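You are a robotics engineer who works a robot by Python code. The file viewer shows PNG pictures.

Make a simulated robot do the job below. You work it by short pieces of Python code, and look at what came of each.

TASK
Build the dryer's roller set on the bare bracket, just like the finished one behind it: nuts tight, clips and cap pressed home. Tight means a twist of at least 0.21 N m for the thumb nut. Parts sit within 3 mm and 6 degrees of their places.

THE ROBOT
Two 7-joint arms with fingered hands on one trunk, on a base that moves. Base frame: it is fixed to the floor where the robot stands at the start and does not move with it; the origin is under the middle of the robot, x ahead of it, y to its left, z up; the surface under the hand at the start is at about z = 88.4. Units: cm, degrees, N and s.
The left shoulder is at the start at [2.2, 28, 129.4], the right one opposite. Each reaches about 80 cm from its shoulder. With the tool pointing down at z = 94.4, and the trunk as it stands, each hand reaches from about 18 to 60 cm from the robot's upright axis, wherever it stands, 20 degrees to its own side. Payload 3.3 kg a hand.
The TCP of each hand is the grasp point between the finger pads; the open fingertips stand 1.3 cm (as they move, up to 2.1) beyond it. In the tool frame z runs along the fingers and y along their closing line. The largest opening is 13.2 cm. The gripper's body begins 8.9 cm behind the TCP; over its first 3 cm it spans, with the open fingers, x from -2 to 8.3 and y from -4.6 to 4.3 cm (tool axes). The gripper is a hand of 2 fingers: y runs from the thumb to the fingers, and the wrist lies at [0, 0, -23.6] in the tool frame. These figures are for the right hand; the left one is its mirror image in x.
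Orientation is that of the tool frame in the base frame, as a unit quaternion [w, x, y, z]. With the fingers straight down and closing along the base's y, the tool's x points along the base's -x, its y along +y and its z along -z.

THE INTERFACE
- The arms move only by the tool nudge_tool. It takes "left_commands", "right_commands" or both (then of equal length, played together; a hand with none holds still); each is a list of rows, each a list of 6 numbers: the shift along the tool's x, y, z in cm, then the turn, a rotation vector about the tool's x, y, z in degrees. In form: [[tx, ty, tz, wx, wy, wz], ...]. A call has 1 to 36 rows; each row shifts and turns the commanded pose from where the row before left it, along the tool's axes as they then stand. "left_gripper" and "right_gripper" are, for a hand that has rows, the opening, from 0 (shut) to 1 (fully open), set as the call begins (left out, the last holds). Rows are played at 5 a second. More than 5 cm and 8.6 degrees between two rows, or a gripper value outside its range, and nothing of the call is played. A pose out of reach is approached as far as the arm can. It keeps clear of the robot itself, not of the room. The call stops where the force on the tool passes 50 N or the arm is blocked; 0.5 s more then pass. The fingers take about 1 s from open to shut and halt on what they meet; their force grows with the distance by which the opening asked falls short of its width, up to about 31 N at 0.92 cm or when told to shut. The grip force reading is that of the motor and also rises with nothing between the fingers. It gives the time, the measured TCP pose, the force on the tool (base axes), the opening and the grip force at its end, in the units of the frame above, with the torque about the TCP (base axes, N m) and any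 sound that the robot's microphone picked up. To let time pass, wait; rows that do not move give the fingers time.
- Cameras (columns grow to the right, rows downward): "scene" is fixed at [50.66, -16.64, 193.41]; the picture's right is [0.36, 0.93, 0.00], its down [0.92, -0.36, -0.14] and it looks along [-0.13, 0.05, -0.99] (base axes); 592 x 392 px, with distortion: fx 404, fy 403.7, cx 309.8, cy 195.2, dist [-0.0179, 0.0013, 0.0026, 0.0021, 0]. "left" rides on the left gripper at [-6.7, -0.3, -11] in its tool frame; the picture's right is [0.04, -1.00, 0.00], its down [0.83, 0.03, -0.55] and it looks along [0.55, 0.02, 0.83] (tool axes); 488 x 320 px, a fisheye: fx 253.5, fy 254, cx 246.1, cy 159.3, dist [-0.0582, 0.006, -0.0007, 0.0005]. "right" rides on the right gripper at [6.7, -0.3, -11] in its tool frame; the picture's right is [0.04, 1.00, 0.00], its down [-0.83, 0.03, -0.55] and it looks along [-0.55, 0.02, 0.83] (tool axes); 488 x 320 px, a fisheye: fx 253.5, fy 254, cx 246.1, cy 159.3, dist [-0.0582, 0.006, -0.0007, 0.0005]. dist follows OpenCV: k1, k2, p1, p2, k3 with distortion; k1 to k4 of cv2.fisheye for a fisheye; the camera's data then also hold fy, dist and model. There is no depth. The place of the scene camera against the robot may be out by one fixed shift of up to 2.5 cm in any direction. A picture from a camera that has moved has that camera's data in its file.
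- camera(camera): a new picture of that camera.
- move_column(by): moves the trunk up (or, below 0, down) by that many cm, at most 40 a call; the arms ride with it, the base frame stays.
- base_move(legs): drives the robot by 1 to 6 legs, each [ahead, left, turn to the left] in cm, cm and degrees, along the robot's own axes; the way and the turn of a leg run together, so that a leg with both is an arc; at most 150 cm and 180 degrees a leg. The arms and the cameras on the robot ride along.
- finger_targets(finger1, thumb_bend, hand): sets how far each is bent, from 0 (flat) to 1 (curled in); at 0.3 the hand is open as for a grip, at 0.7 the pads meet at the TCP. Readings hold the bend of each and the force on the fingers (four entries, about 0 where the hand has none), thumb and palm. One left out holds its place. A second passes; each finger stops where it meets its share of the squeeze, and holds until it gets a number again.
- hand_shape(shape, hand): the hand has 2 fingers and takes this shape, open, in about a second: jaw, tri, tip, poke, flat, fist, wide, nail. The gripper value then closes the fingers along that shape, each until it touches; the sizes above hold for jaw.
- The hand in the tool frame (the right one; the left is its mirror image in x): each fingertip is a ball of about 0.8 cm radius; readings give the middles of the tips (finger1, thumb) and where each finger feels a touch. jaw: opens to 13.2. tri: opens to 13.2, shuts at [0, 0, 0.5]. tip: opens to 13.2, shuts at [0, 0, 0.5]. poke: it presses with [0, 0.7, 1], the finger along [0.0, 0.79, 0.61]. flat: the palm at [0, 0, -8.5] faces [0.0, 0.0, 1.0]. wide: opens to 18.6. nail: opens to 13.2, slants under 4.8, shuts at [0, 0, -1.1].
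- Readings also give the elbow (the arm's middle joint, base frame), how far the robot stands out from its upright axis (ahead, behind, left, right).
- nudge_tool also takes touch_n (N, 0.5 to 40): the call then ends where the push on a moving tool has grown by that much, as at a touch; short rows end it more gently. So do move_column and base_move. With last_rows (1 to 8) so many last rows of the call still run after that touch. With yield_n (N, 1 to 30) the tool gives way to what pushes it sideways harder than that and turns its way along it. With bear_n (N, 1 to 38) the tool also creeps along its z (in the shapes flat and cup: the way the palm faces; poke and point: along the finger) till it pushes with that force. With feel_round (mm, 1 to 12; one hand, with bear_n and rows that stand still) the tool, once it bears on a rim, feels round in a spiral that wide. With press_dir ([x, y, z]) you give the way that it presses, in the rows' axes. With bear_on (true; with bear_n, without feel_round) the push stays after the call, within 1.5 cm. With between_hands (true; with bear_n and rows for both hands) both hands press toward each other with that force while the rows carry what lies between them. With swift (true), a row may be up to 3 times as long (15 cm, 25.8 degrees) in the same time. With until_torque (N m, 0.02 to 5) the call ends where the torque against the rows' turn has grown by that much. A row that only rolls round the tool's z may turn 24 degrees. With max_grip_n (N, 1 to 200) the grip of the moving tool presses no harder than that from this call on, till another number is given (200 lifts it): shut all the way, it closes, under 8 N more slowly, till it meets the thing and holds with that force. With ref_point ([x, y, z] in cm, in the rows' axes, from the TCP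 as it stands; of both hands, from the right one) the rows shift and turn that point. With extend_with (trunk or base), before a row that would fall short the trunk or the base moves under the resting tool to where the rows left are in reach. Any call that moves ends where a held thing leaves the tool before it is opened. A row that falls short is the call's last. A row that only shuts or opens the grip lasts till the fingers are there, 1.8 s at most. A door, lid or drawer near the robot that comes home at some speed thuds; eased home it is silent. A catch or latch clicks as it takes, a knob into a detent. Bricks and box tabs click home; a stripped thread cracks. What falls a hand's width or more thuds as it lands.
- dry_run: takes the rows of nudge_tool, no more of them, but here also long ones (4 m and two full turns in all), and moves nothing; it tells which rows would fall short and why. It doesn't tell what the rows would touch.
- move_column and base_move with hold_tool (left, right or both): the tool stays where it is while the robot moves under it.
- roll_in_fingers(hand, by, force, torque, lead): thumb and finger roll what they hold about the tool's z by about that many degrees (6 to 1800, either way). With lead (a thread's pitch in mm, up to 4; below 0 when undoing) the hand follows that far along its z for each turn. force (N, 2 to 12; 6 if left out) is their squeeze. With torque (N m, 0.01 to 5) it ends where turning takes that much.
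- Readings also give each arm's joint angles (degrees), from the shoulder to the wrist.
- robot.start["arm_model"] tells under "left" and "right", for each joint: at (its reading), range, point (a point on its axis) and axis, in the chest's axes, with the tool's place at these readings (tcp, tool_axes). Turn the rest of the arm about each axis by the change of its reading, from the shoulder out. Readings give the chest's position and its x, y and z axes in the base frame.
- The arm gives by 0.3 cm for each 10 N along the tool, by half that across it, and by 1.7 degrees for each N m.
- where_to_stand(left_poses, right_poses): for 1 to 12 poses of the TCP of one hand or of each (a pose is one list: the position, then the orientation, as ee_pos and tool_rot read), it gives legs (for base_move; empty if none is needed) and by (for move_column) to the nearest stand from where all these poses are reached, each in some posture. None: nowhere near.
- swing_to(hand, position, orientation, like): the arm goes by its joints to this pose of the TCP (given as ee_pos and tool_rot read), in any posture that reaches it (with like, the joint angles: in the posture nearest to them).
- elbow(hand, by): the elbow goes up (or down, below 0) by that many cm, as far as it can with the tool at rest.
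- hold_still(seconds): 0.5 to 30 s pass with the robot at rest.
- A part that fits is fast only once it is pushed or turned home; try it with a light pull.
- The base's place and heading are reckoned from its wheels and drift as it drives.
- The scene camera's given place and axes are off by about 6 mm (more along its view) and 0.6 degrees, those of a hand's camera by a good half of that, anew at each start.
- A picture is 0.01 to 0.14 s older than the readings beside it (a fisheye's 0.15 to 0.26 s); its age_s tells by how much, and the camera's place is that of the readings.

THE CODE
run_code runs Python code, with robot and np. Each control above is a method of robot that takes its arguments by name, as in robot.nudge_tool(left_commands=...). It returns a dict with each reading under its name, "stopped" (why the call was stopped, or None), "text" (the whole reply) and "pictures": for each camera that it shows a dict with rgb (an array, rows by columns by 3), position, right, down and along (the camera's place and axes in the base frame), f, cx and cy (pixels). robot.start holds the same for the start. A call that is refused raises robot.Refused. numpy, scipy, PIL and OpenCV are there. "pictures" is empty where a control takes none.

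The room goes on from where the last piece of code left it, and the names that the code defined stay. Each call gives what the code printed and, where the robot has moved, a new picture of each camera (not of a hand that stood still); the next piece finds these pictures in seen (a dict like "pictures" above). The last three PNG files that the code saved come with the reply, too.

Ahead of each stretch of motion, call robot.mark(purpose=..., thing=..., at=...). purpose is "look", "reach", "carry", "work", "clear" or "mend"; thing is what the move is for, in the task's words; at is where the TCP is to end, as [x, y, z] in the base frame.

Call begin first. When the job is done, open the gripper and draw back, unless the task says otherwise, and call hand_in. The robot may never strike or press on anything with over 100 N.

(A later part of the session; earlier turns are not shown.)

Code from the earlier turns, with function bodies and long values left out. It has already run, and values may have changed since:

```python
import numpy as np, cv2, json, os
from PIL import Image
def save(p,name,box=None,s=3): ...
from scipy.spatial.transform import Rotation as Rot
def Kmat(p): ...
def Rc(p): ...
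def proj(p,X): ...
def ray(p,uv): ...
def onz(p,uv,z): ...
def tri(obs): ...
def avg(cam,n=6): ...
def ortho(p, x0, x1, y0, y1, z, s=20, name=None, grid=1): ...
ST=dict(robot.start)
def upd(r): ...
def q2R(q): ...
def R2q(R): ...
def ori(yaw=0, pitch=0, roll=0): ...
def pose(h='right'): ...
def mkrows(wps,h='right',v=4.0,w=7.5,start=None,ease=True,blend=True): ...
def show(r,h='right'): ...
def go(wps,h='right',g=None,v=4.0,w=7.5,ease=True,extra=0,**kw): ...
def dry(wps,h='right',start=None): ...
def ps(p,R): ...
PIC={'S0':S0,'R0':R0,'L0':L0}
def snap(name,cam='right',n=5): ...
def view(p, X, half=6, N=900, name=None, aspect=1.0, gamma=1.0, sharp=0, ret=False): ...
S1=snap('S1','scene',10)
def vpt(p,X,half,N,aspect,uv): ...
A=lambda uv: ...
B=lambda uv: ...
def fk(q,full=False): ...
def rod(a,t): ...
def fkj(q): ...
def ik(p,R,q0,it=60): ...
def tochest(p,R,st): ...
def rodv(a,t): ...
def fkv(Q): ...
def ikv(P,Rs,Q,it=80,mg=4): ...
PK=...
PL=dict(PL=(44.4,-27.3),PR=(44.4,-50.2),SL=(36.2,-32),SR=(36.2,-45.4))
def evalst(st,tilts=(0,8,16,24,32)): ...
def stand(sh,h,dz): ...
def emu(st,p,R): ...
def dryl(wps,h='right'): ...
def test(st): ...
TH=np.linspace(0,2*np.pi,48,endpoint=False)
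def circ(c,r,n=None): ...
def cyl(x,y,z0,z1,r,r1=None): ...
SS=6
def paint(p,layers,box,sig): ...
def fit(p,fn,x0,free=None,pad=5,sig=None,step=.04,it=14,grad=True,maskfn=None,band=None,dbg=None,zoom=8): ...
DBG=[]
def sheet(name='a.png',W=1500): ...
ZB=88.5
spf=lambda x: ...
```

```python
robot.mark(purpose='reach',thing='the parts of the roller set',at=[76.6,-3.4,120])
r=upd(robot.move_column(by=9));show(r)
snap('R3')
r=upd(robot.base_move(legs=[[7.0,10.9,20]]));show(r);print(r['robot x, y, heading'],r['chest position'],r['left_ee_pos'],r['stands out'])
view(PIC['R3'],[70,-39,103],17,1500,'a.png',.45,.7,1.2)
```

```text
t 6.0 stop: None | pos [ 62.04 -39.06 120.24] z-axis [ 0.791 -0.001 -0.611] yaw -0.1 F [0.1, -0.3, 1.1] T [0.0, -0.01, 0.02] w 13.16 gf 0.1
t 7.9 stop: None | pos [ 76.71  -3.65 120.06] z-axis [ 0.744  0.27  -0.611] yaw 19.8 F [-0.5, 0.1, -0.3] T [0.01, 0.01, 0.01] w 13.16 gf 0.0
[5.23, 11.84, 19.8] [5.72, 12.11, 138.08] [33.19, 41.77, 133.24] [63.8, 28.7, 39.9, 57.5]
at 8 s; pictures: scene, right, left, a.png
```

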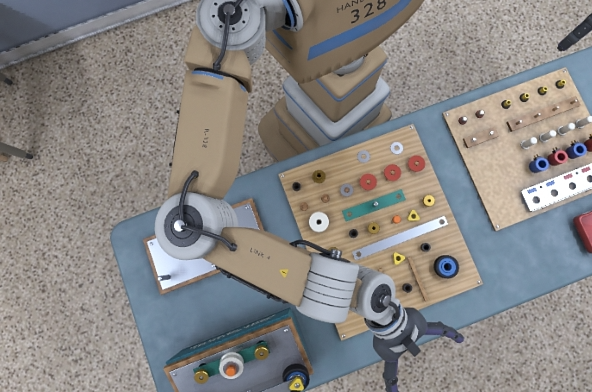

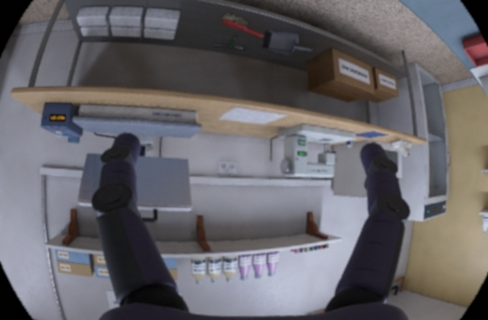

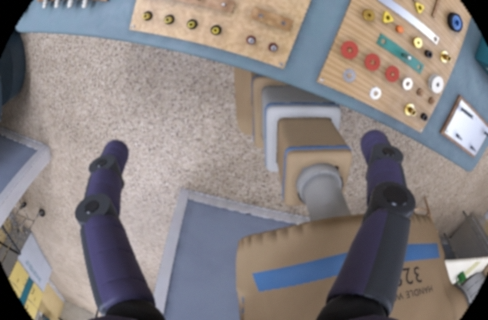

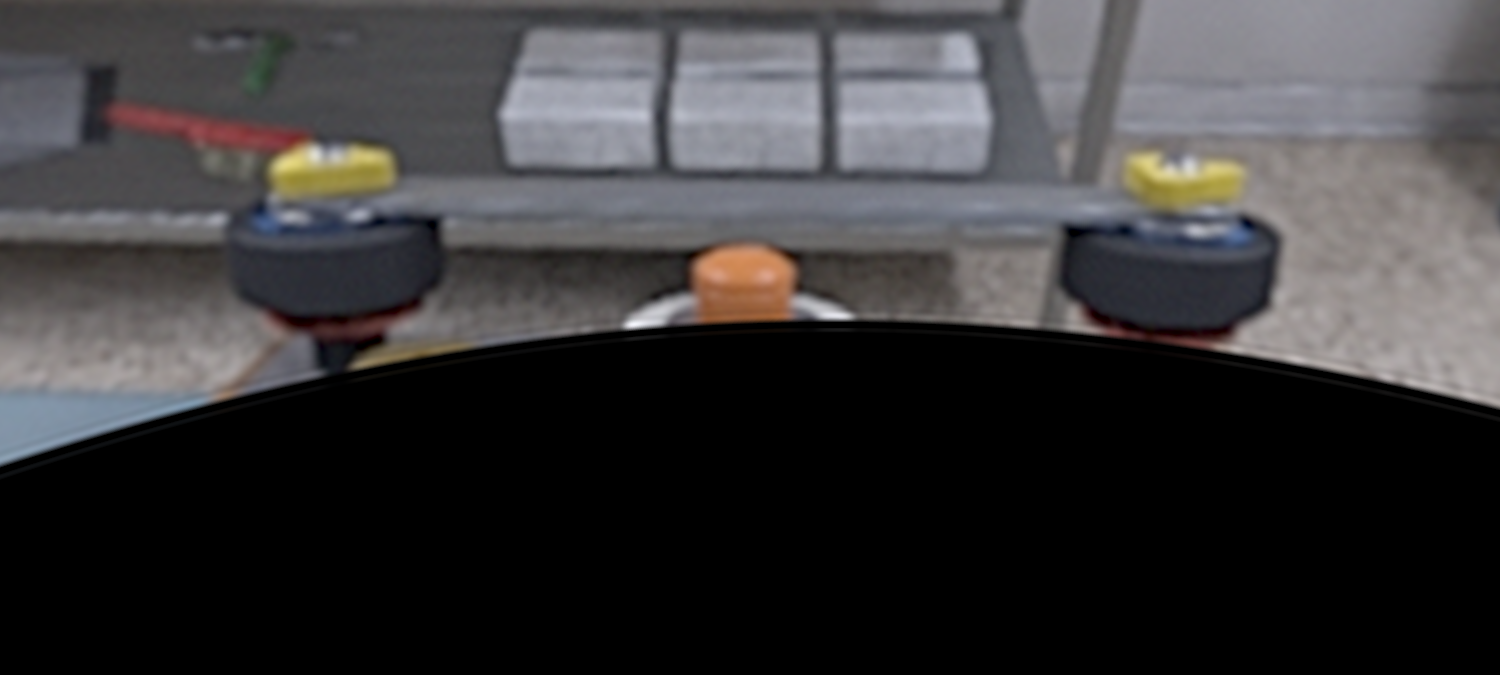

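```python
def snap(name,cam='right',n=5):
    p=avg(cam,n); p['tcp']=pose('right'); p['tips']=np.array(ST['right_fingertips']); PIC[name]=p; return p
robot.mark(purpose='reach',thing='spacer',at=[51.1,-2.9,90])
go([([59,-1,107],ori(22,5))],extra=1)
p=snap('A1');save(p,'a.png',None,3)
go([([51.1,-2.9,97],ori(25,0))],g=.3,extra=2)
p=snap('A2');save(p,'b.png',None,3)
print(ST['right_fingertips'],ST['right_bend'],ST['right_joint angles'])
```

```text
t 10.1 stop: None | pos [ 58.88  -1.07 107.14] z-axis [ 0.079  0.034 -0.996] yaw 21.8 F [0.3, 0.0, -0.3] T [0.0, -0.01, 0.0] w 13.16 gf 0.1
   > right joints allow a turn about the tool's z of: [130.0, -230.0]
t 12.0 stop: None | pos [51.16 -3.05 96.86] z-axis [ 0.001 -0.004 -1.   ] yaw 25.2 F [0.5, 0.4, -0.3] T [0.03, 0.01, 0.02] w 4.23 gf 7.2
   > right joints allow a turn about the tool's z of: [120.0, -230.0]
[[0.01, 2.44, 0.51], [0.02, -3.15, 0.38]] [0.6, 0.55] [87.7, 37.8, -112.8, 95.4, -66.0, -4.5, 51.9]
at 12 s; pictures: scene, right, a.png, b.png
```

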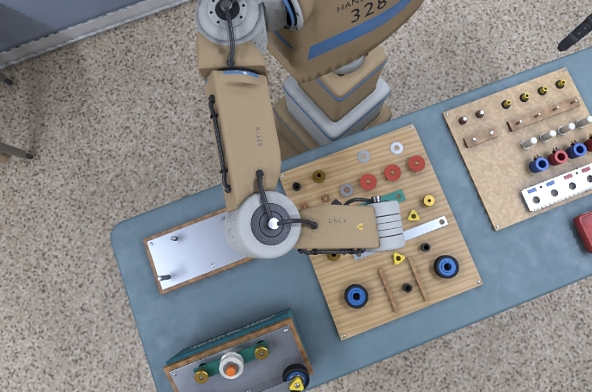

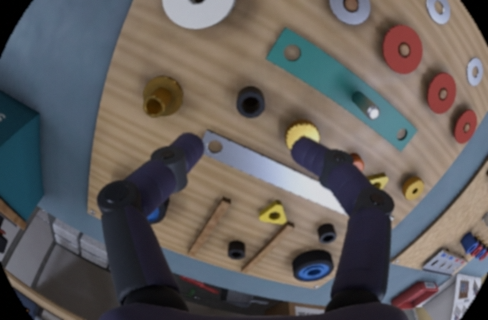

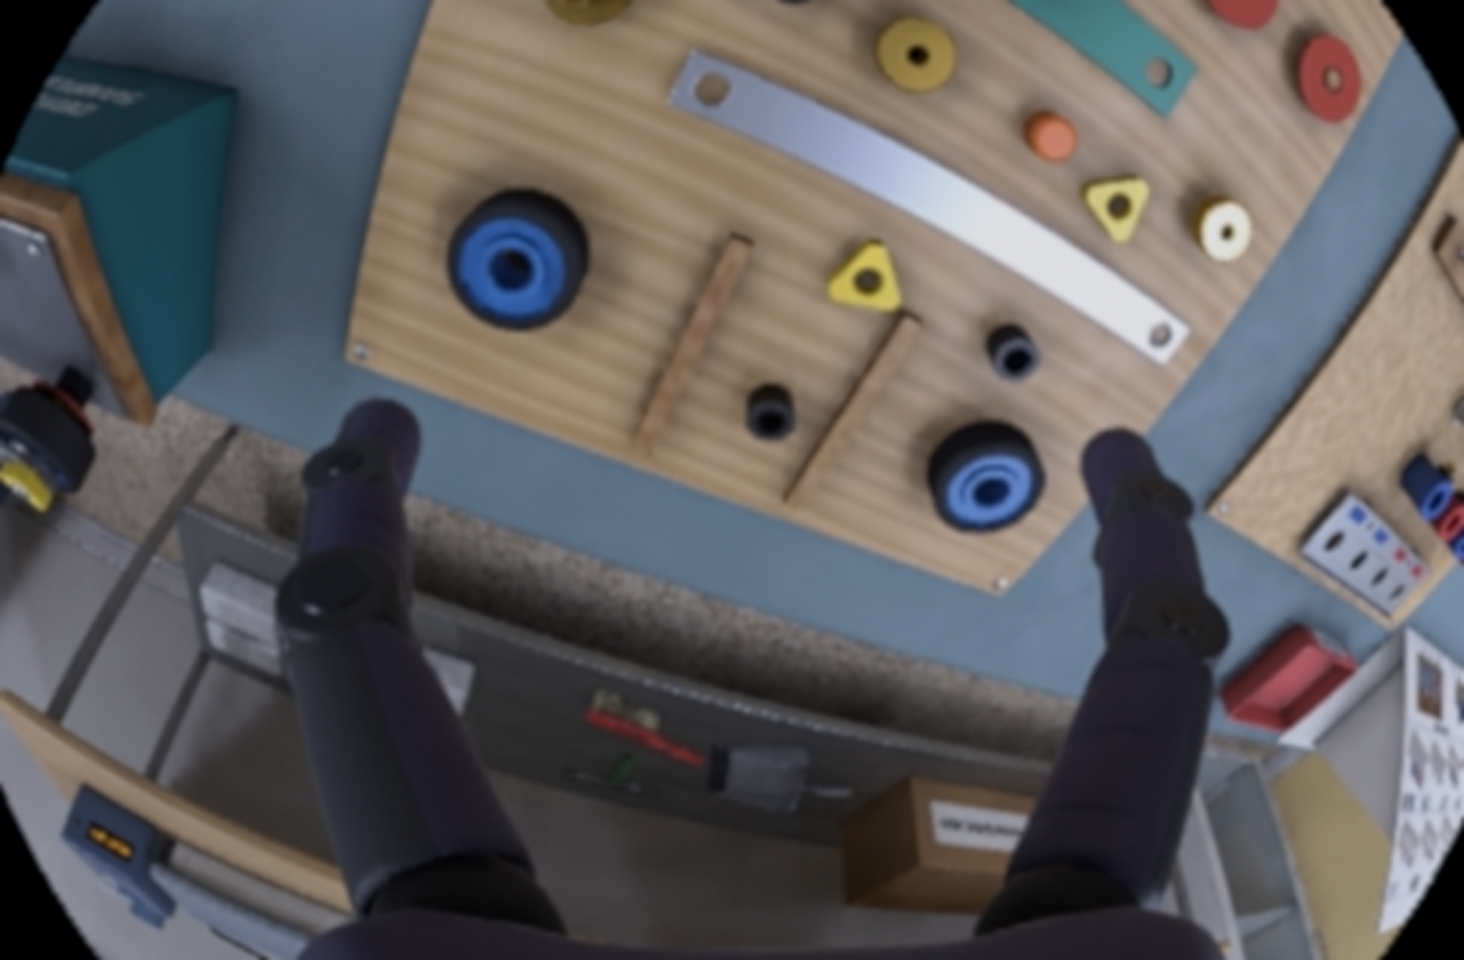

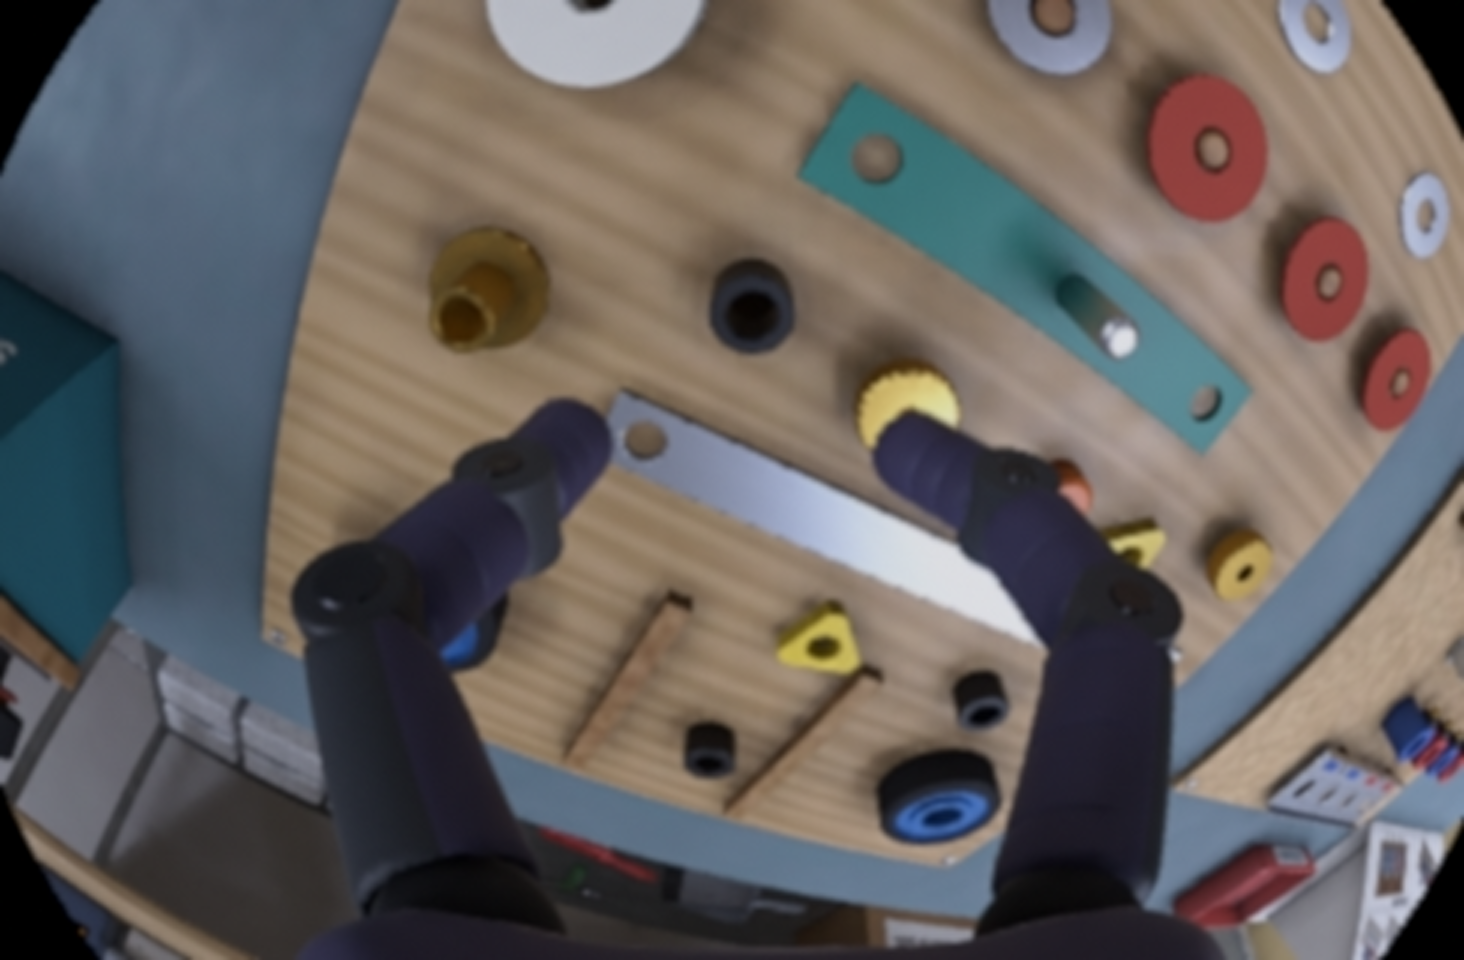

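```python
def px3(u,v): return np.array([u/3-1/3,v/3-1/3])
def fcirc(p,uv,z,r,pad=3,ring=None,**kw):
    X=onz(p,uv,z)[0]
    if ring: x,e=fit(p,lambda x:[circ((x[0],x[1],z),x[2]),circ((x[0],x[1],z),x[3])],[X[0],X[1],r,ring],pad=pad,**kw)
    else: x,e=fit(p,lambda x:[circ((x[0],x[1],z),x[2])],[X[0],X[1],r],pad=pad,**kw)
    return proj(p,[x[0],x[1],z])[0],x,e
OBS={}
def addobs(pn,name,uv,z,r,**kw):
    u,x,e=fcirc(PIC[pn],uv,z,r,**kw);OBS[(pn,name)]=u;print(pn,name,np.round(u,2),x,e)
for pn,name,uv,z,r,ring in [('A1','strapR',(711,89),88.7,.65,None),('A2','strapR',(645,440),88.7,.65,None),('A1','greenL',(1159,72),88.9,.6,None),('A2','greenL',(1205,403),88.9,.6,None),('A2','greenR',(877,157),88.9,.6,None),('A1','strapL',(1160,334),88.7,.65,None),
   ('A1','r3',(1331,79),89.4,2.2,.55),('A2','r3',(1398,381),89.4,2.2,.55),('A2','r2',(1326,281),89.4,2.2,.55),('A2','r1',(1210,149),89.4,2.2,.55),('A2','w2',(1425,214),88.6,1.6,.7),
   ('A1','c2',(867,281),89.3,.6,None),('A2','c2',(823,648),89.3,.6,None),('A1','n2',(1226,232),90.2,.35,None),('A2','n2',(1245,573),90.2,.35,None),('A1','ro2',(992,490),91,.8,None),('A2','ro2',(940,817),91,.8,None)]:
    addobs(pn,name,px3(*uv),z,r,ring=ring,pad=2 if ring is None else 3,zoom=6)
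spf2=lambda x:[cyl(x[0],x[1],ZB,ZB+x[2],x[3]),circ((x[0],x[1],ZB+x[2]),x[3]),circ((x[0],x[1],ZB+x[2]),x[4])]
for pn,k,uv in [('A2','sp2',(752,313)),('A1','sp3',(1016,359)),('A2','sp3',(984,710)),('A1','sp4',(771,419)),('A2','sp4',(709,761))]:
    X=onz(PIC[pn],px3(*uv),90.1)[0];x,e=fit(PIC[pn],spf2,[X[0],X[1],1.6,1,.6],pad=3,zoom=6);print(pn,k,x,e);OBS[(pn,k)]=proj(PIC[pn],[x[0],x[1],ZB+x[2]])[0]
sheet()
for k in set(n for _,n in OBS):
    o=[(PIC[pn],u) for (pn,n),u in OBS.items() if n==k]
    if len(o)>1: print(k,tri(o))
for pn in('A1','A2'):
    p=PIC[pn];P_,R=p['tcp'];print(pn,R.T@(p['position']-P_),np.round(Rc(p)@R,4),proj(p,P_+p['tips']@R.T)*3+1)
```

```text
A1 strapR [236.9   29.42] [56.392 -3.478  0.657] 10.0
A2 strapR [214.64 146.63] [56.606 -3.527  0.662] 10.1
A1 greenL [386.17  23.93] [46.443 11.93   0.685] 17.5
A2 greenL [401.74 134.23] [46.688 11.737  0.71 ] 24.7
A2 greenR [291.1   51.97] [46.296 -1.951  0.559] 9.4
A1 strapL [386.49 111.5 ] [56.644 19.752  0.68 ] 12.1
A1 r3 [443.75  26.12] [40.11  19.928  2.16   0.801] 16.6
A2 r3 [466.03 127.13] [40.458 19.781  2.183  0.778] 25.8
A2 r2 [442.49  93.66] [40.4   12.842  2.165  0.759] 19.8
A2 r1 [404.    49.44] [40.315  5.951  2.173  0.438] 15.5
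A2 w2 [475.14  71.72] [34.549 16.733  1.649  0.704] 11.8
A1 c2 [288.91  93.45] [60.957  5.368  0.593] 7.9
A2 c2 [274.03 215.47] [61.119  5.269  0.573] 6.9
A1 n2 [408.63  77.07] [50.423 18.363  0.335] 5.7
A2 n2 [414.61 190.64] [50.559 18.13   0.367] 8.3
A1 ro2 [330.04 163.69] [67.031 15.369  0.878] 8.0
A2 ro2 [313.66 272.05] [66.996 15.14   0.832] 11.8
A2 sp2 [51.268 -2.811  1.41   1.077  0.641] 7.5
A1 sp3 [60.956 12.828  1.53   1.045  0.621] 8.5
A2 sp3 [61.171 12.802  1.507  1.037  0.602] 11.7
A1 sp4 [68.445  4.495  1.372  1.055  0.567] 10.6
A2 sp4 [68.655  4.455  1.432  1.043  0.54 ] 12.8
greenL (array([46.58022033, 11.75752529, 89.01546499]), [array([-1. ,  0.2]), array([ 1.3, -0.2])])
ro2 (array([67.13492273, 15.38298671, 90.87774295]), [array([-0.5,  0. ]), array([0.6, 0. ])])
strapR (array([56.33847309, -3.53881259, 89.12620326]), [array([-0.5, -0.1]), array([0.6, 0.1])])
r3 (array([40.36612978, 19.62578055, 89.62165965]), [array([-0.8,  0.3]), array([ 1. , -0.3])])
c2 (array([60.92828564,  5.22790913, 89.49134491]), [array([-0.7, -0. ]), array([0.8, 0.1])])
sp3 (array([60.92018767, 12.61552192, 90.25655069]), [array([-0.6,  0. ]), array([0.6, 0. ])])
sp4 (array([68.24675994,  4.32853369, 90.23198721]), [array([-0.4, -0. ]), array([0.5, 0.1])])
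n2 (array([50.50457148, 18.30420518, 90.15988901]), [array([-0.7,  0.1]), array([ 0.8, -0.1])])
A1 [  6.75253071  -0.34941694 -10.93040881] [[ 0.0385  0.9993  0.0015]
 [-0.8324  0.0329 -0.5532]
 [-0.5528  0.02    0.8331]] [[1119.90581501  456.54410053]
 [ 360.37514506  429.24222369]]
A2 [  6.75989913  -0.41597042 -10.94256973] [[ 0.0387  0.9992 -0.0017]
 [-0.8315  0.0313 -0.5547]
 [-0.5542  0.0229  0.8321]] [[883.81885145 442.26315814]
 [568.06765696 435.48986218]]
at 12 s; pictures: a.png
```

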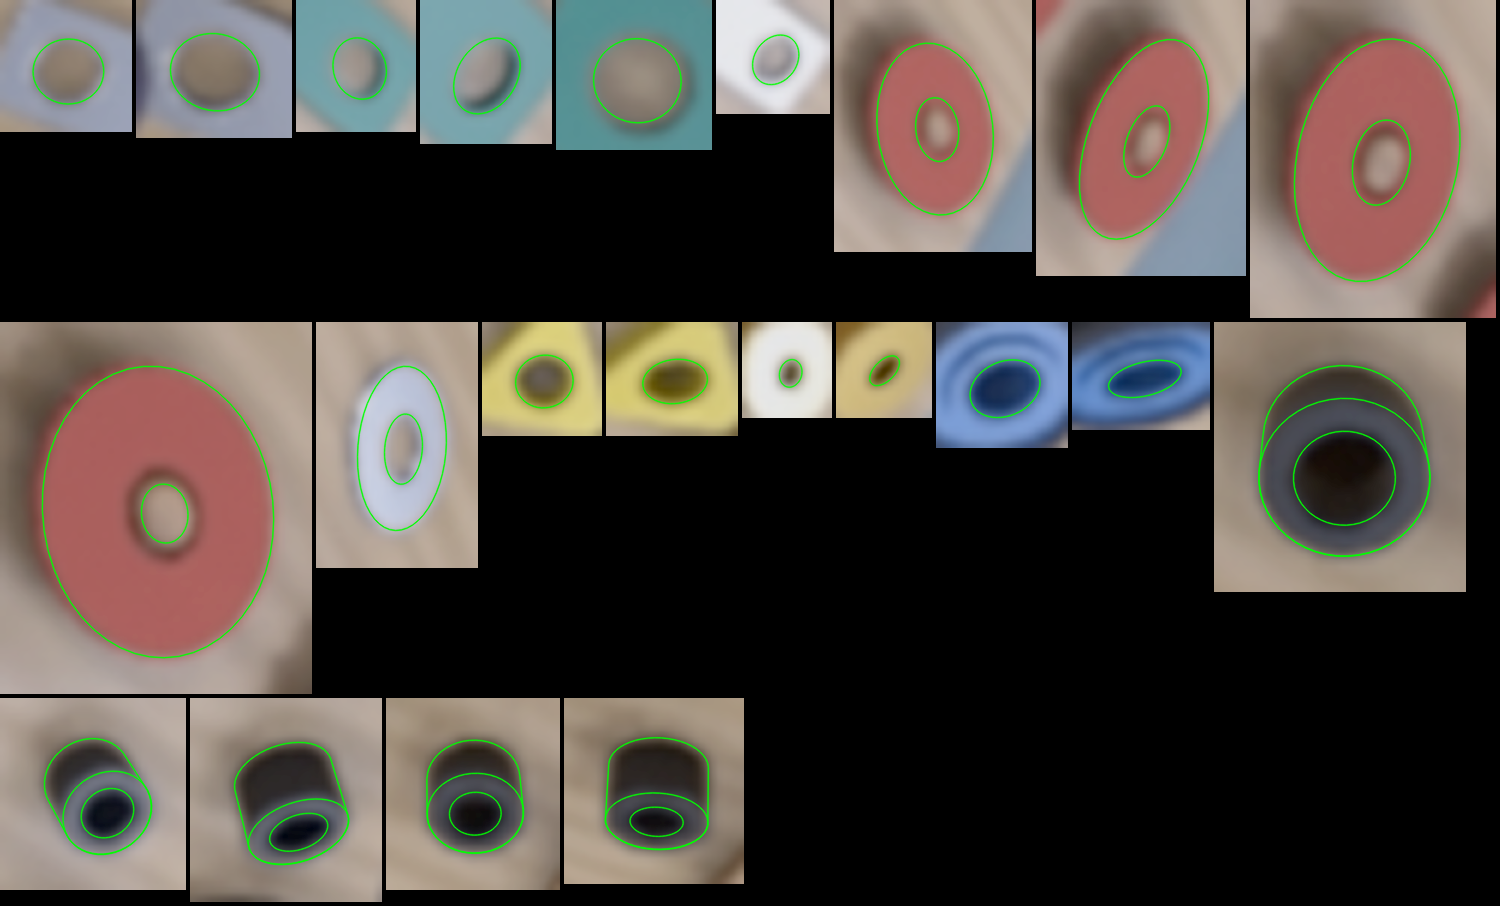

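```python
r=robot.camera(camera='right');print(r.keys(),r['pictures']['right']['position'],PIC['A2']['position'])
r=upd(robot.hold_still(seconds=.5));show(r);print(r['right_fingertips'],r['right_bend'],r['right_joint angles'])
p=snap('A2b');P_,R=p['tcp'];print(p['position'],R.T@(p['position']-P_),np.round(Rc(p)@R,4),proj(p,P_+p['tips']@R.T)*3+1)
r=robot.dry_run(right_commands=[[0]*6]);print({k:v for k,v in r.items() if k!='pictures'})
p=PIC['R0'];P_=np.array(robot.start['right_ee_pos']);R=q2R(robot.start['right_tool_rot']);print(R.T@(p['position']-P_),np.round(Rc(p)@R,4))
a=cv2.resize(PIC['A2b']['rgb'][110:200,140:350],None,fx=7,fy=7,interpolation=cv2.INTER_CUBIC);a=((a/255.)**.55*255).astype(np.uint8)
b=cv2.resize(PIC['A1']['rgb'][115:200,90:410],None,fx=4.59375,fy=4.59375,interpolation=cv2.INTER_CUBIC);b=((b/255.)**.55*255).astype(np.uint8)
Image.fromarray(np.vstack([a,b])).save('a.png')
```

```text
dict_keys(['stopped', 'text', 'taken', 'pictures']) [ 45.21  -6.26 107.81] [ 45.21  -6.26 107.81]
t 12.5 stop: None | pos [51.18 -3.05 96.87] z-axis [ 0.001 -0.004 -1.   ] yaw 25.2 F [-0.1, 1.0, -0.4] T [0.02, -0.03, -0.02] w 3.84 gf 0.1
[[0.02, 2.67, 0.51], [0.01, -2.91, 0.53]] [0.59, 0.58] [87.7, 37.8, -112.8, 95.4, -66.0, -4.4, 51.9]
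[ 45.22  -6.26 107.83] [  6.76895747  -0.41175454 -10.95257837] [[ 0.0386  0.9993 -0.0017]
 [-0.8314  0.0312 -0.5549]
 [-0.5544  0.0229  0.8319]] [[895.95932167 442.2568902 ]
 [582.70562602 431.99872675]]
{'stopped': None, 'text': 'every row is in reach\nright fingertips at the last pose, as now bent (base frame): [[50.1, -0.5, 96.4], [52.5, -5.6, 96.4]]', 'every row is in reach': '', 'right fingertips at the last pose, as now bent (base frame)': [[50.1, -0.5, 96.4], [52.5, -5.6, 96.4]]}
[  6.91  -0.51 -10.99] [[ 0.0415  0.9991  0.0014]
 [-0.8328  0.0354 -0.5524]
 [-0.5519  0.0218  0.8336]]
at 12 s; pictures: scene, right, a.png
```

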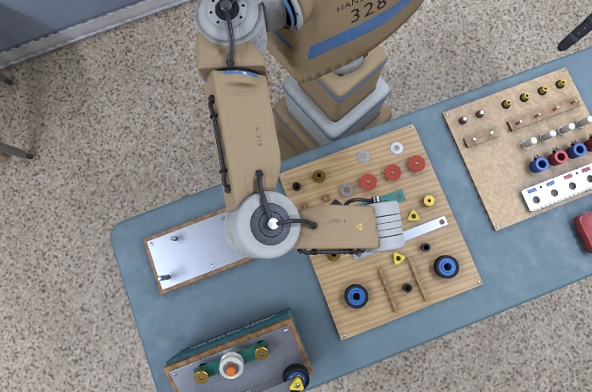

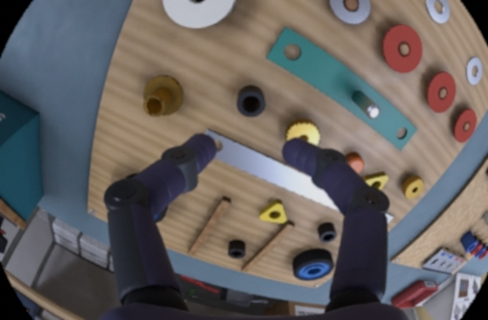

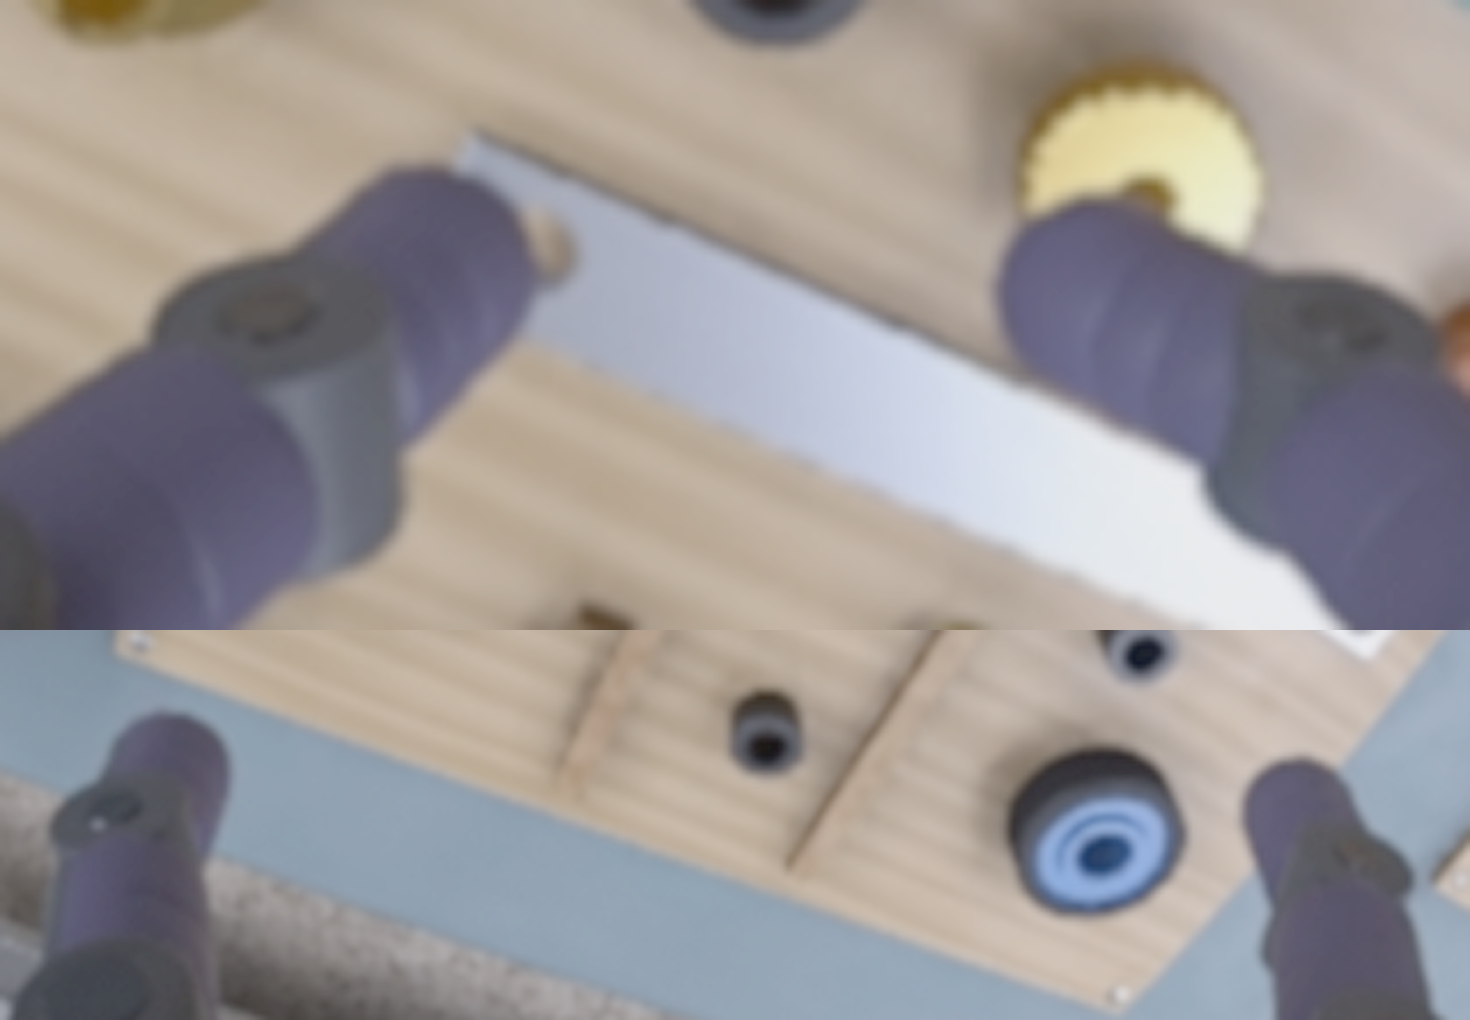

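```python
for n in('R1','R2','R3'):
    p=PIC[n];P_,R=p['tcp'];print(n,np.round(R.T@(p['position']-P_),2),np.round(np.degrees(Rot.from_matrix((Rc(p)@R).T@(Rc(PIC['A1'])@PIC['A1']['tcp'][1])).as_rotvec()),2))
ZB=88.65
x,e=fit(PIC['A2b'],spf2,[51.2,-2.8,1.5,1.05,.62],pad=3,zoom=6);print(x,e);DBG.clear()
P_,R=pose();t=np.array([x[0],x[1],91.8])-R@np.array([-.15,.17-.12,0]);print(t)
go([(t,ori(25))],v=2.5,extra=3)
p=snap('A3');save(p,'a.png',(140,60,360,220),6);print(ST['right_fingertips'])
print(fit(p,spf2,x,pad=3,zoom=6));sheet('b.png')
P_,R=p['tcp'];print(np.round(R.T@(p['position']-P_),2),proj(p,P_+p['tips']@R.T))
```

```text
R1 [  6.79  -0.39 -10.98] [-0.1   0.03 -0.04]
R2 [  6.77  -0.26 -11.03] [ 0.06  0.03 -0.07]
R3 [  6.74  -0.34 -10.84] [-0.02  0.1  -0.15]
[51.136 -2.86   1.5    1.053  0.636] 6.9
[51.0215303  -2.96907146 91.80032597]
t 13.9 stop: None | pos [51.02 -3.08 91.87] z-axis [ 0.001 -0.004 -1.   ] yaw 25.2 F [-0.4, 0.2, -0.2] T [-0.02, 0.0, 0.0] w 3.89 gf 0.1
   > right joints allow a turn about the tool's z of: [140.0, -230.0]
[[0.02, 2.67, 0.51], [0.0, -2.8, 0.45]]
(array([51.147, -2.742,  1.437,  1.067,  0.655]), 7.0)
[  6.66  -0.19 -10.91] [[294.72313885 145.85074647]
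 [191.34501757 143.45001702]]
at 14 s; pictures: scene, right, a.png, b.png
```

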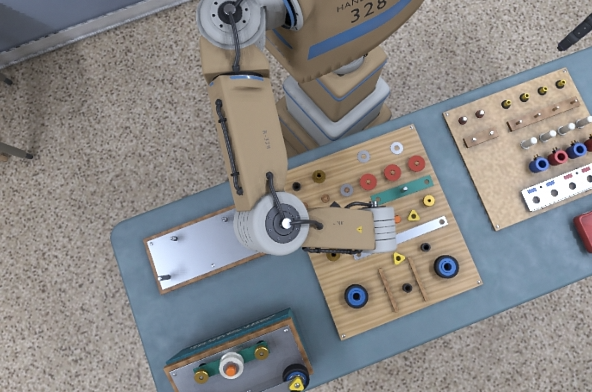

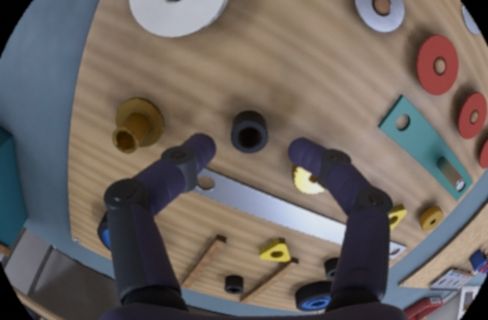

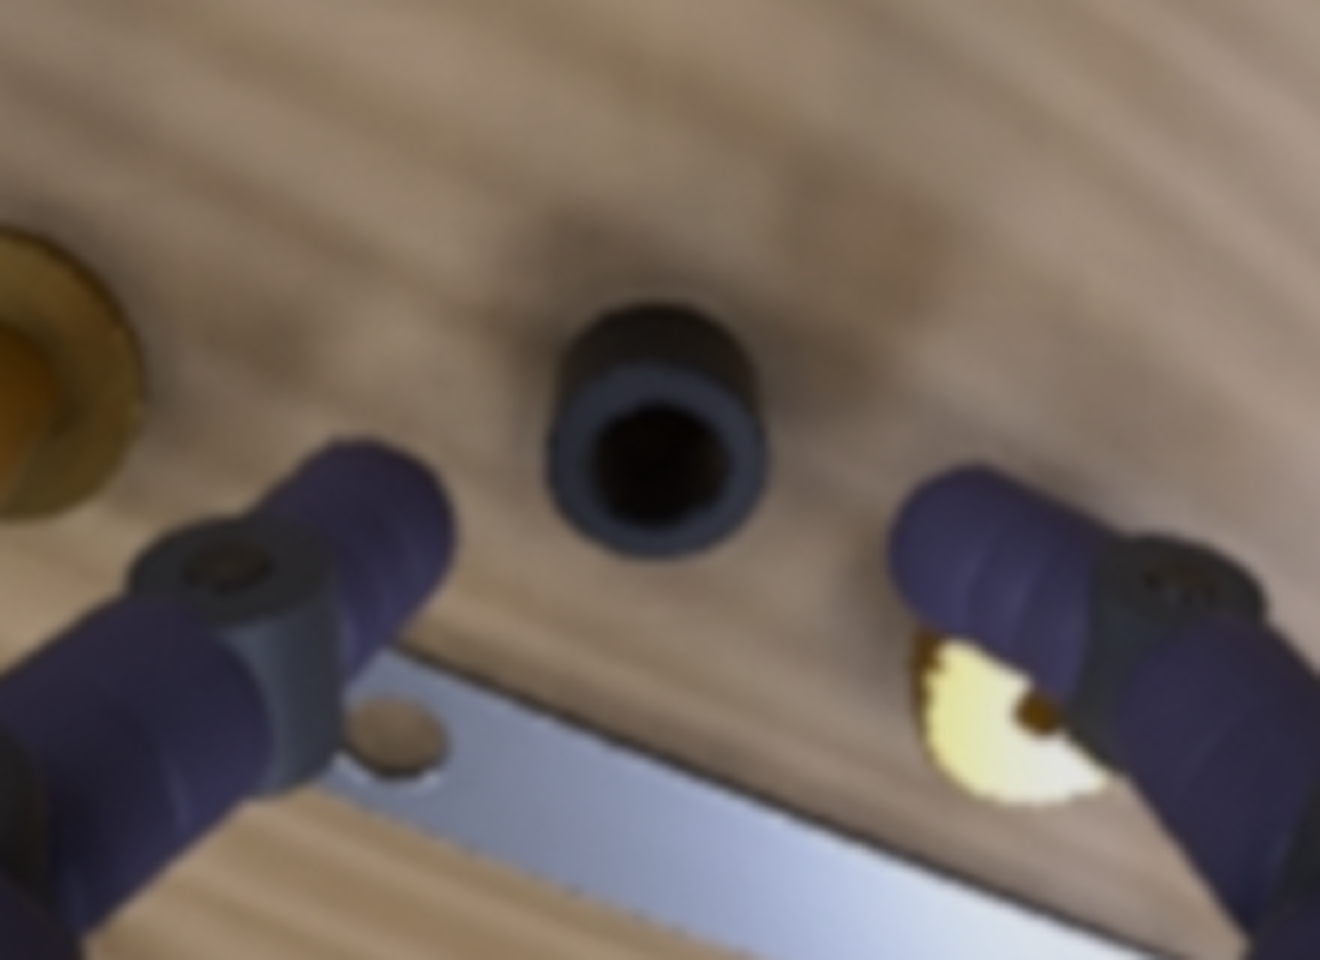

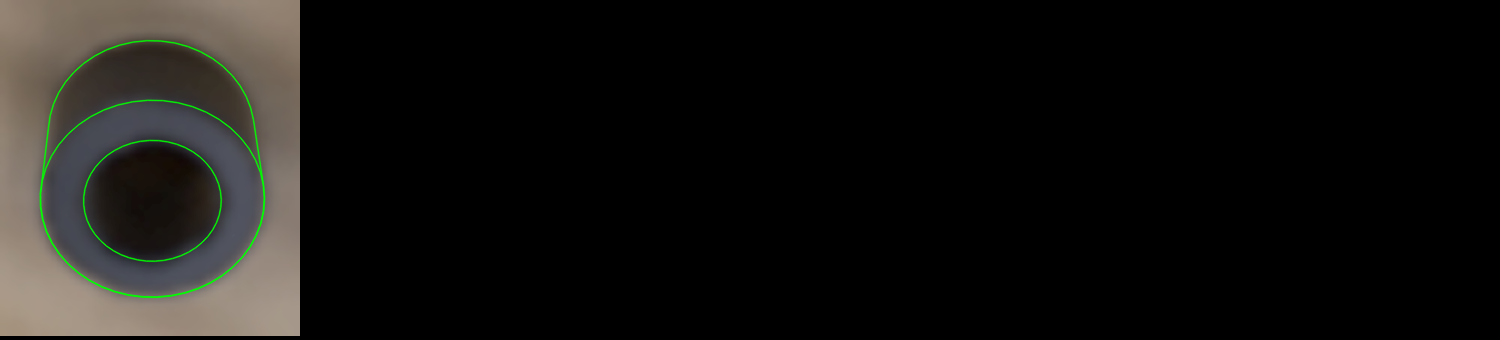

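```python
Ms=[(p['tcp'][1].T@(p['position']-p['tcp'][0]),Rc(p)@p['tcp'][1]) for n,p in PIC.items() if n in('R1','R2','R3','A1','A2b','A3')]
CT=np.mean([m[0] for m in Ms],0);CR=Rot.from_matrix([m[1] for m in Ms]).mean().as_matrix();print(CT,CR)
def setcam(p,P_,R,ct=None,cr=None):
    q=dict(p);ct=CT if ct is None else ct;cr=CR if cr is None else cr
    q['position']=P_+R@ct;M=cr@R.T;q['right'],q['down'],q['along']=M;return q
CT0,CR0=CT.copy(),CR.copy()
def best(p):
    # tool pose: mean of the reading and of what the picture's own pose implies
    P1,R1=p['tcp'];R2=Rc(p).T@CR0;R=Rot.from_matrix([R1,R2]).mean().as_matrix()
    return (P1+np.array(p['position'])-R@CT0)/2,R
def W(p): q=setcam(p,*best(p));q['best']=best(p);return q
def TF(p): return setcam(p,np.zeros(3),np.eye(3))
tm=onz(TF(p),[251.7,150.6],.5)[0];print('tips mid',tm)
q=W(PIC['A3']);x,e=fit(q,spf2,[51.15,-2.8,1.5,1.05,.64],pad=3);DBG.clear();P_,R=q['best'];loc=R.T@(np.array([x[0],x[1],89.6])-P_);print(x,loc)
d=loc[:2]-[-.12,tm[1]];print(d)
rows=[[d[0],d[1],.7,0,0,0],[0,0,.5,0,0,0]]+[[0,0,.12,0,0,0]]*12+[[0,0,-.25,0,0,0]]
r=upd(robot.nudge_tool(right_commands=rows,touch_n=2,last_rows=1));show(r);print(r['right_fingertips'],r['right_finger forces'])
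p=snap('A4');save(p,'a.png',(140,60,360,220),6)
```

```text
[  6.7466162   -0.32293948 -10.94253175] [[ 3.92399075e-02  9.99229766e-01  3.21924144e-04]
 [-8.32399417e-01  3.28666798e-02 -5.53200680e-01]
 [-5.52785167e-01  2.14395740e-02  8.33047960e-01]]
tips mid [-0.28245973  0.24650642  0.5       ]
[51.142 -2.833  1.435  1.068  0.655] [-0.17209972  0.10629881  2.25636095]
[-0.05209972 -0.14020761]
t 16.6 stop: None | pos [51.2  -2.89 90.45] z-axis [ 0.001 -0.004 -1.   ] yaw 25.2 F [0.3, -0.1, 0.1] T [-0.04, 0.0, 0.02] w 4.02 gf 0.0
   > right joints allow a turn about the tool's z of: [140.0, -230.0]
   > a touch in row 8; it went on from row 15
[[0.05, 2.74, 0.58], [0.0, -2.8, 0.45]] [0.0, 0.0, 0.0, 0.1, 0.1, 0.0]
at 17 s; pictures: scene, right, a.png
```

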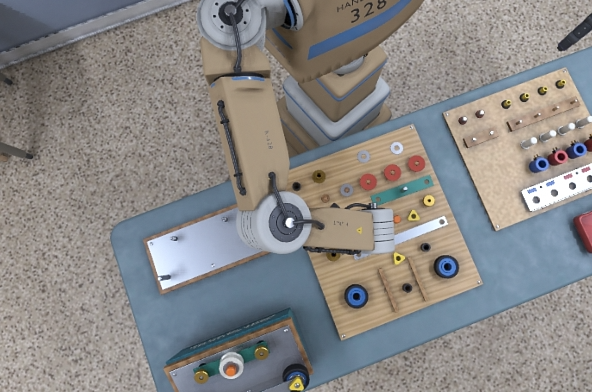

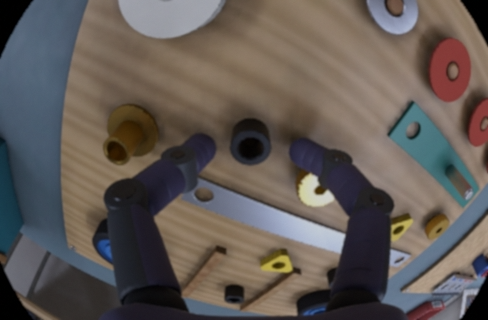

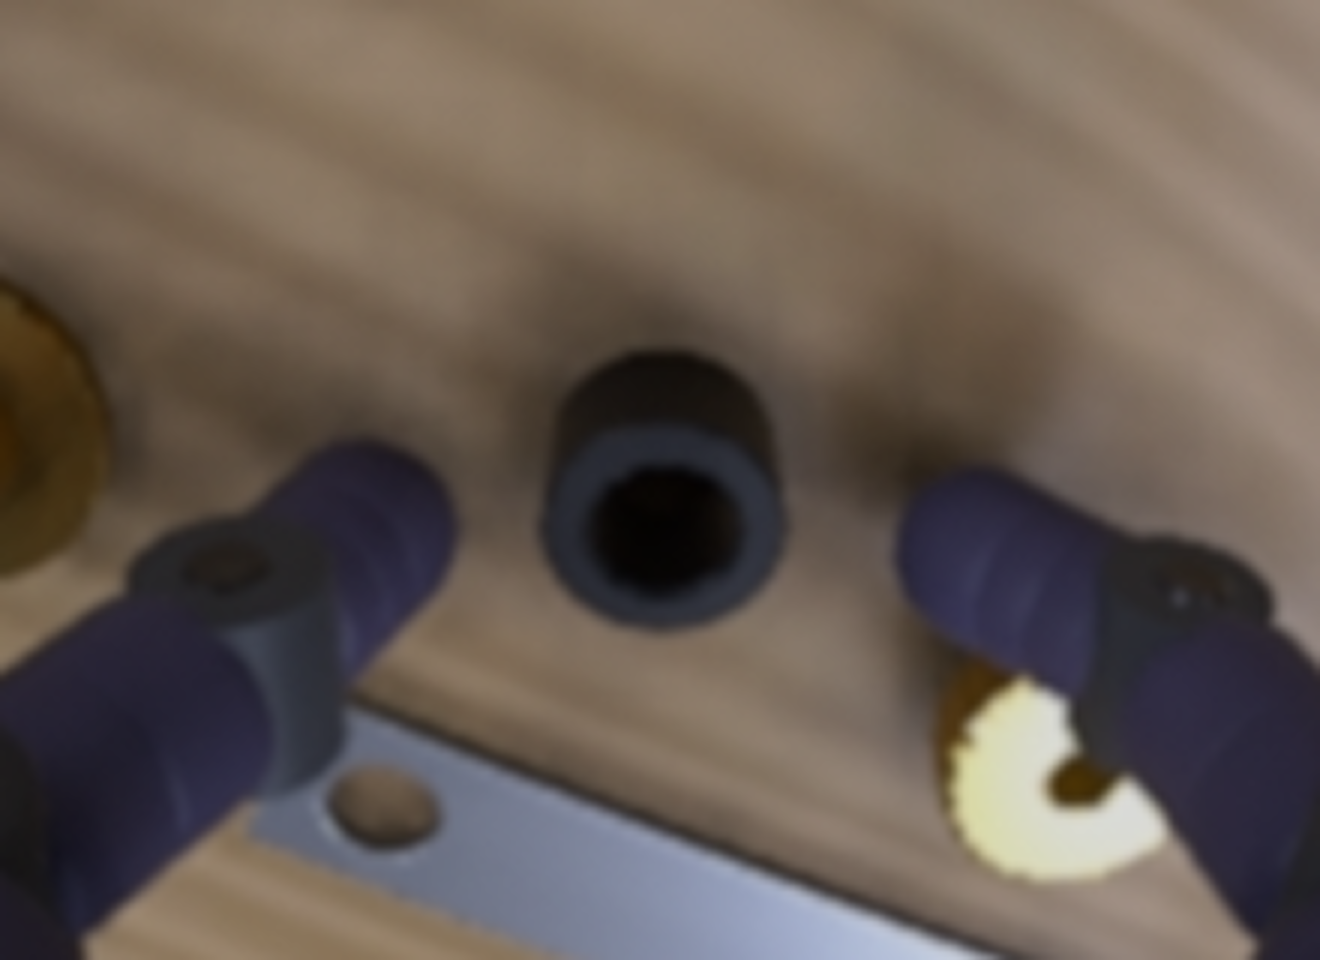

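```python
r=upd(robot.nudge_tool(right_commands=[[.2,-.08,.12,0,0,0]]+[[0]*6]*5,right_gripper=0,max_grip_n=8));show(r);print(r['text'])
p=snap('A5');save(p,'a.png',(140,60,360,220),6)
```

```text
t 18.2 stop: None | pos [51.03 -3.01 90.41] z-axis [ 0.001 -0.004 -1.   ] yaw 25.2 F [-0.1, -0.7, -0.3] T [0.02, 0.02, -0.01] w 1.89 gf 7.7
   > right joints allow a turn about the tool's z of: [140.0, -230.0]
time: 18.2
left_ee_pos: [33.25, 41.7, 133.24]
left_tool_rot: [-0.001, -0.172, 0.985, 0.001]
left_force: [-0.1, 0.2, -0.7]
left_mean force: [0.34, 0.01, -0.17]
left_wrist_torque: [0.01, 0.03, 0.01]
left_width: 13.18
left_grasp_force: 0.0
left_shape: jaw
left_bend: [0.3, 0.3]
left_finger forces: [0.0, 0.0, 0.0, 0.0, 0.0, 0.0]
left_fingertips: [[0.0, 7.38, 0.55], [-0.06, -7.44, 0.46]]
left_joint angles: [143.4, 15.1, -114.3, 90.6, -84.2, 50.6, -113.3]
left_elbow: [12.88, 49.99, 160.69]
right_ee_pos: [51.03, -3.01, 90.41]
right_tool_rot: [0.0, -0.218, 0.976, -0.002]
right_force: [-0.1, -0.7, -0.3]
right_mean force: [0.04, -0.13, 0.35]
right_wrist_torque: [0.02, 0.02, -0.01]
right_width: 1.89
right_grasp_force: 7.7
right_shape: jaw
right_bend: [0.65, 0.65]
right_finger forces: [6.5, 0.0, 0.0, 0.0, 6.5, 0.0]
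right_fingertips: [[-0.02, 1.66, 0.41], [0.01, -1.63, 0.45]]
right_touch: [[0.07, 1.1, 0.39], [-0.03, -1.03, 0.43]]
right_joint angles: [78.4, 34.5, -114.5, 85.9, -58.3, -7.8, 46.2]
right_elbow: [44.61, -18.68, 131.82]
right joints allow a turn about the tool's z of: [140.0, -230.0]
trunk travel left (down, up): [-66.3, 9.7]
robot x, y, heading: [5.22, 11.81, 19.8]
stands out: [45.7, 28.7, 39.8, 49.9]
chest position: [5.5, 12.04, 138.18]
chest axes: [[0.9408, 0.339, -0.0052], [-0.339, 0.9408, 0.0007], [0.0052, 0.0011, 1.0]]
at 18 s; pictures: scene, right, a.png
```

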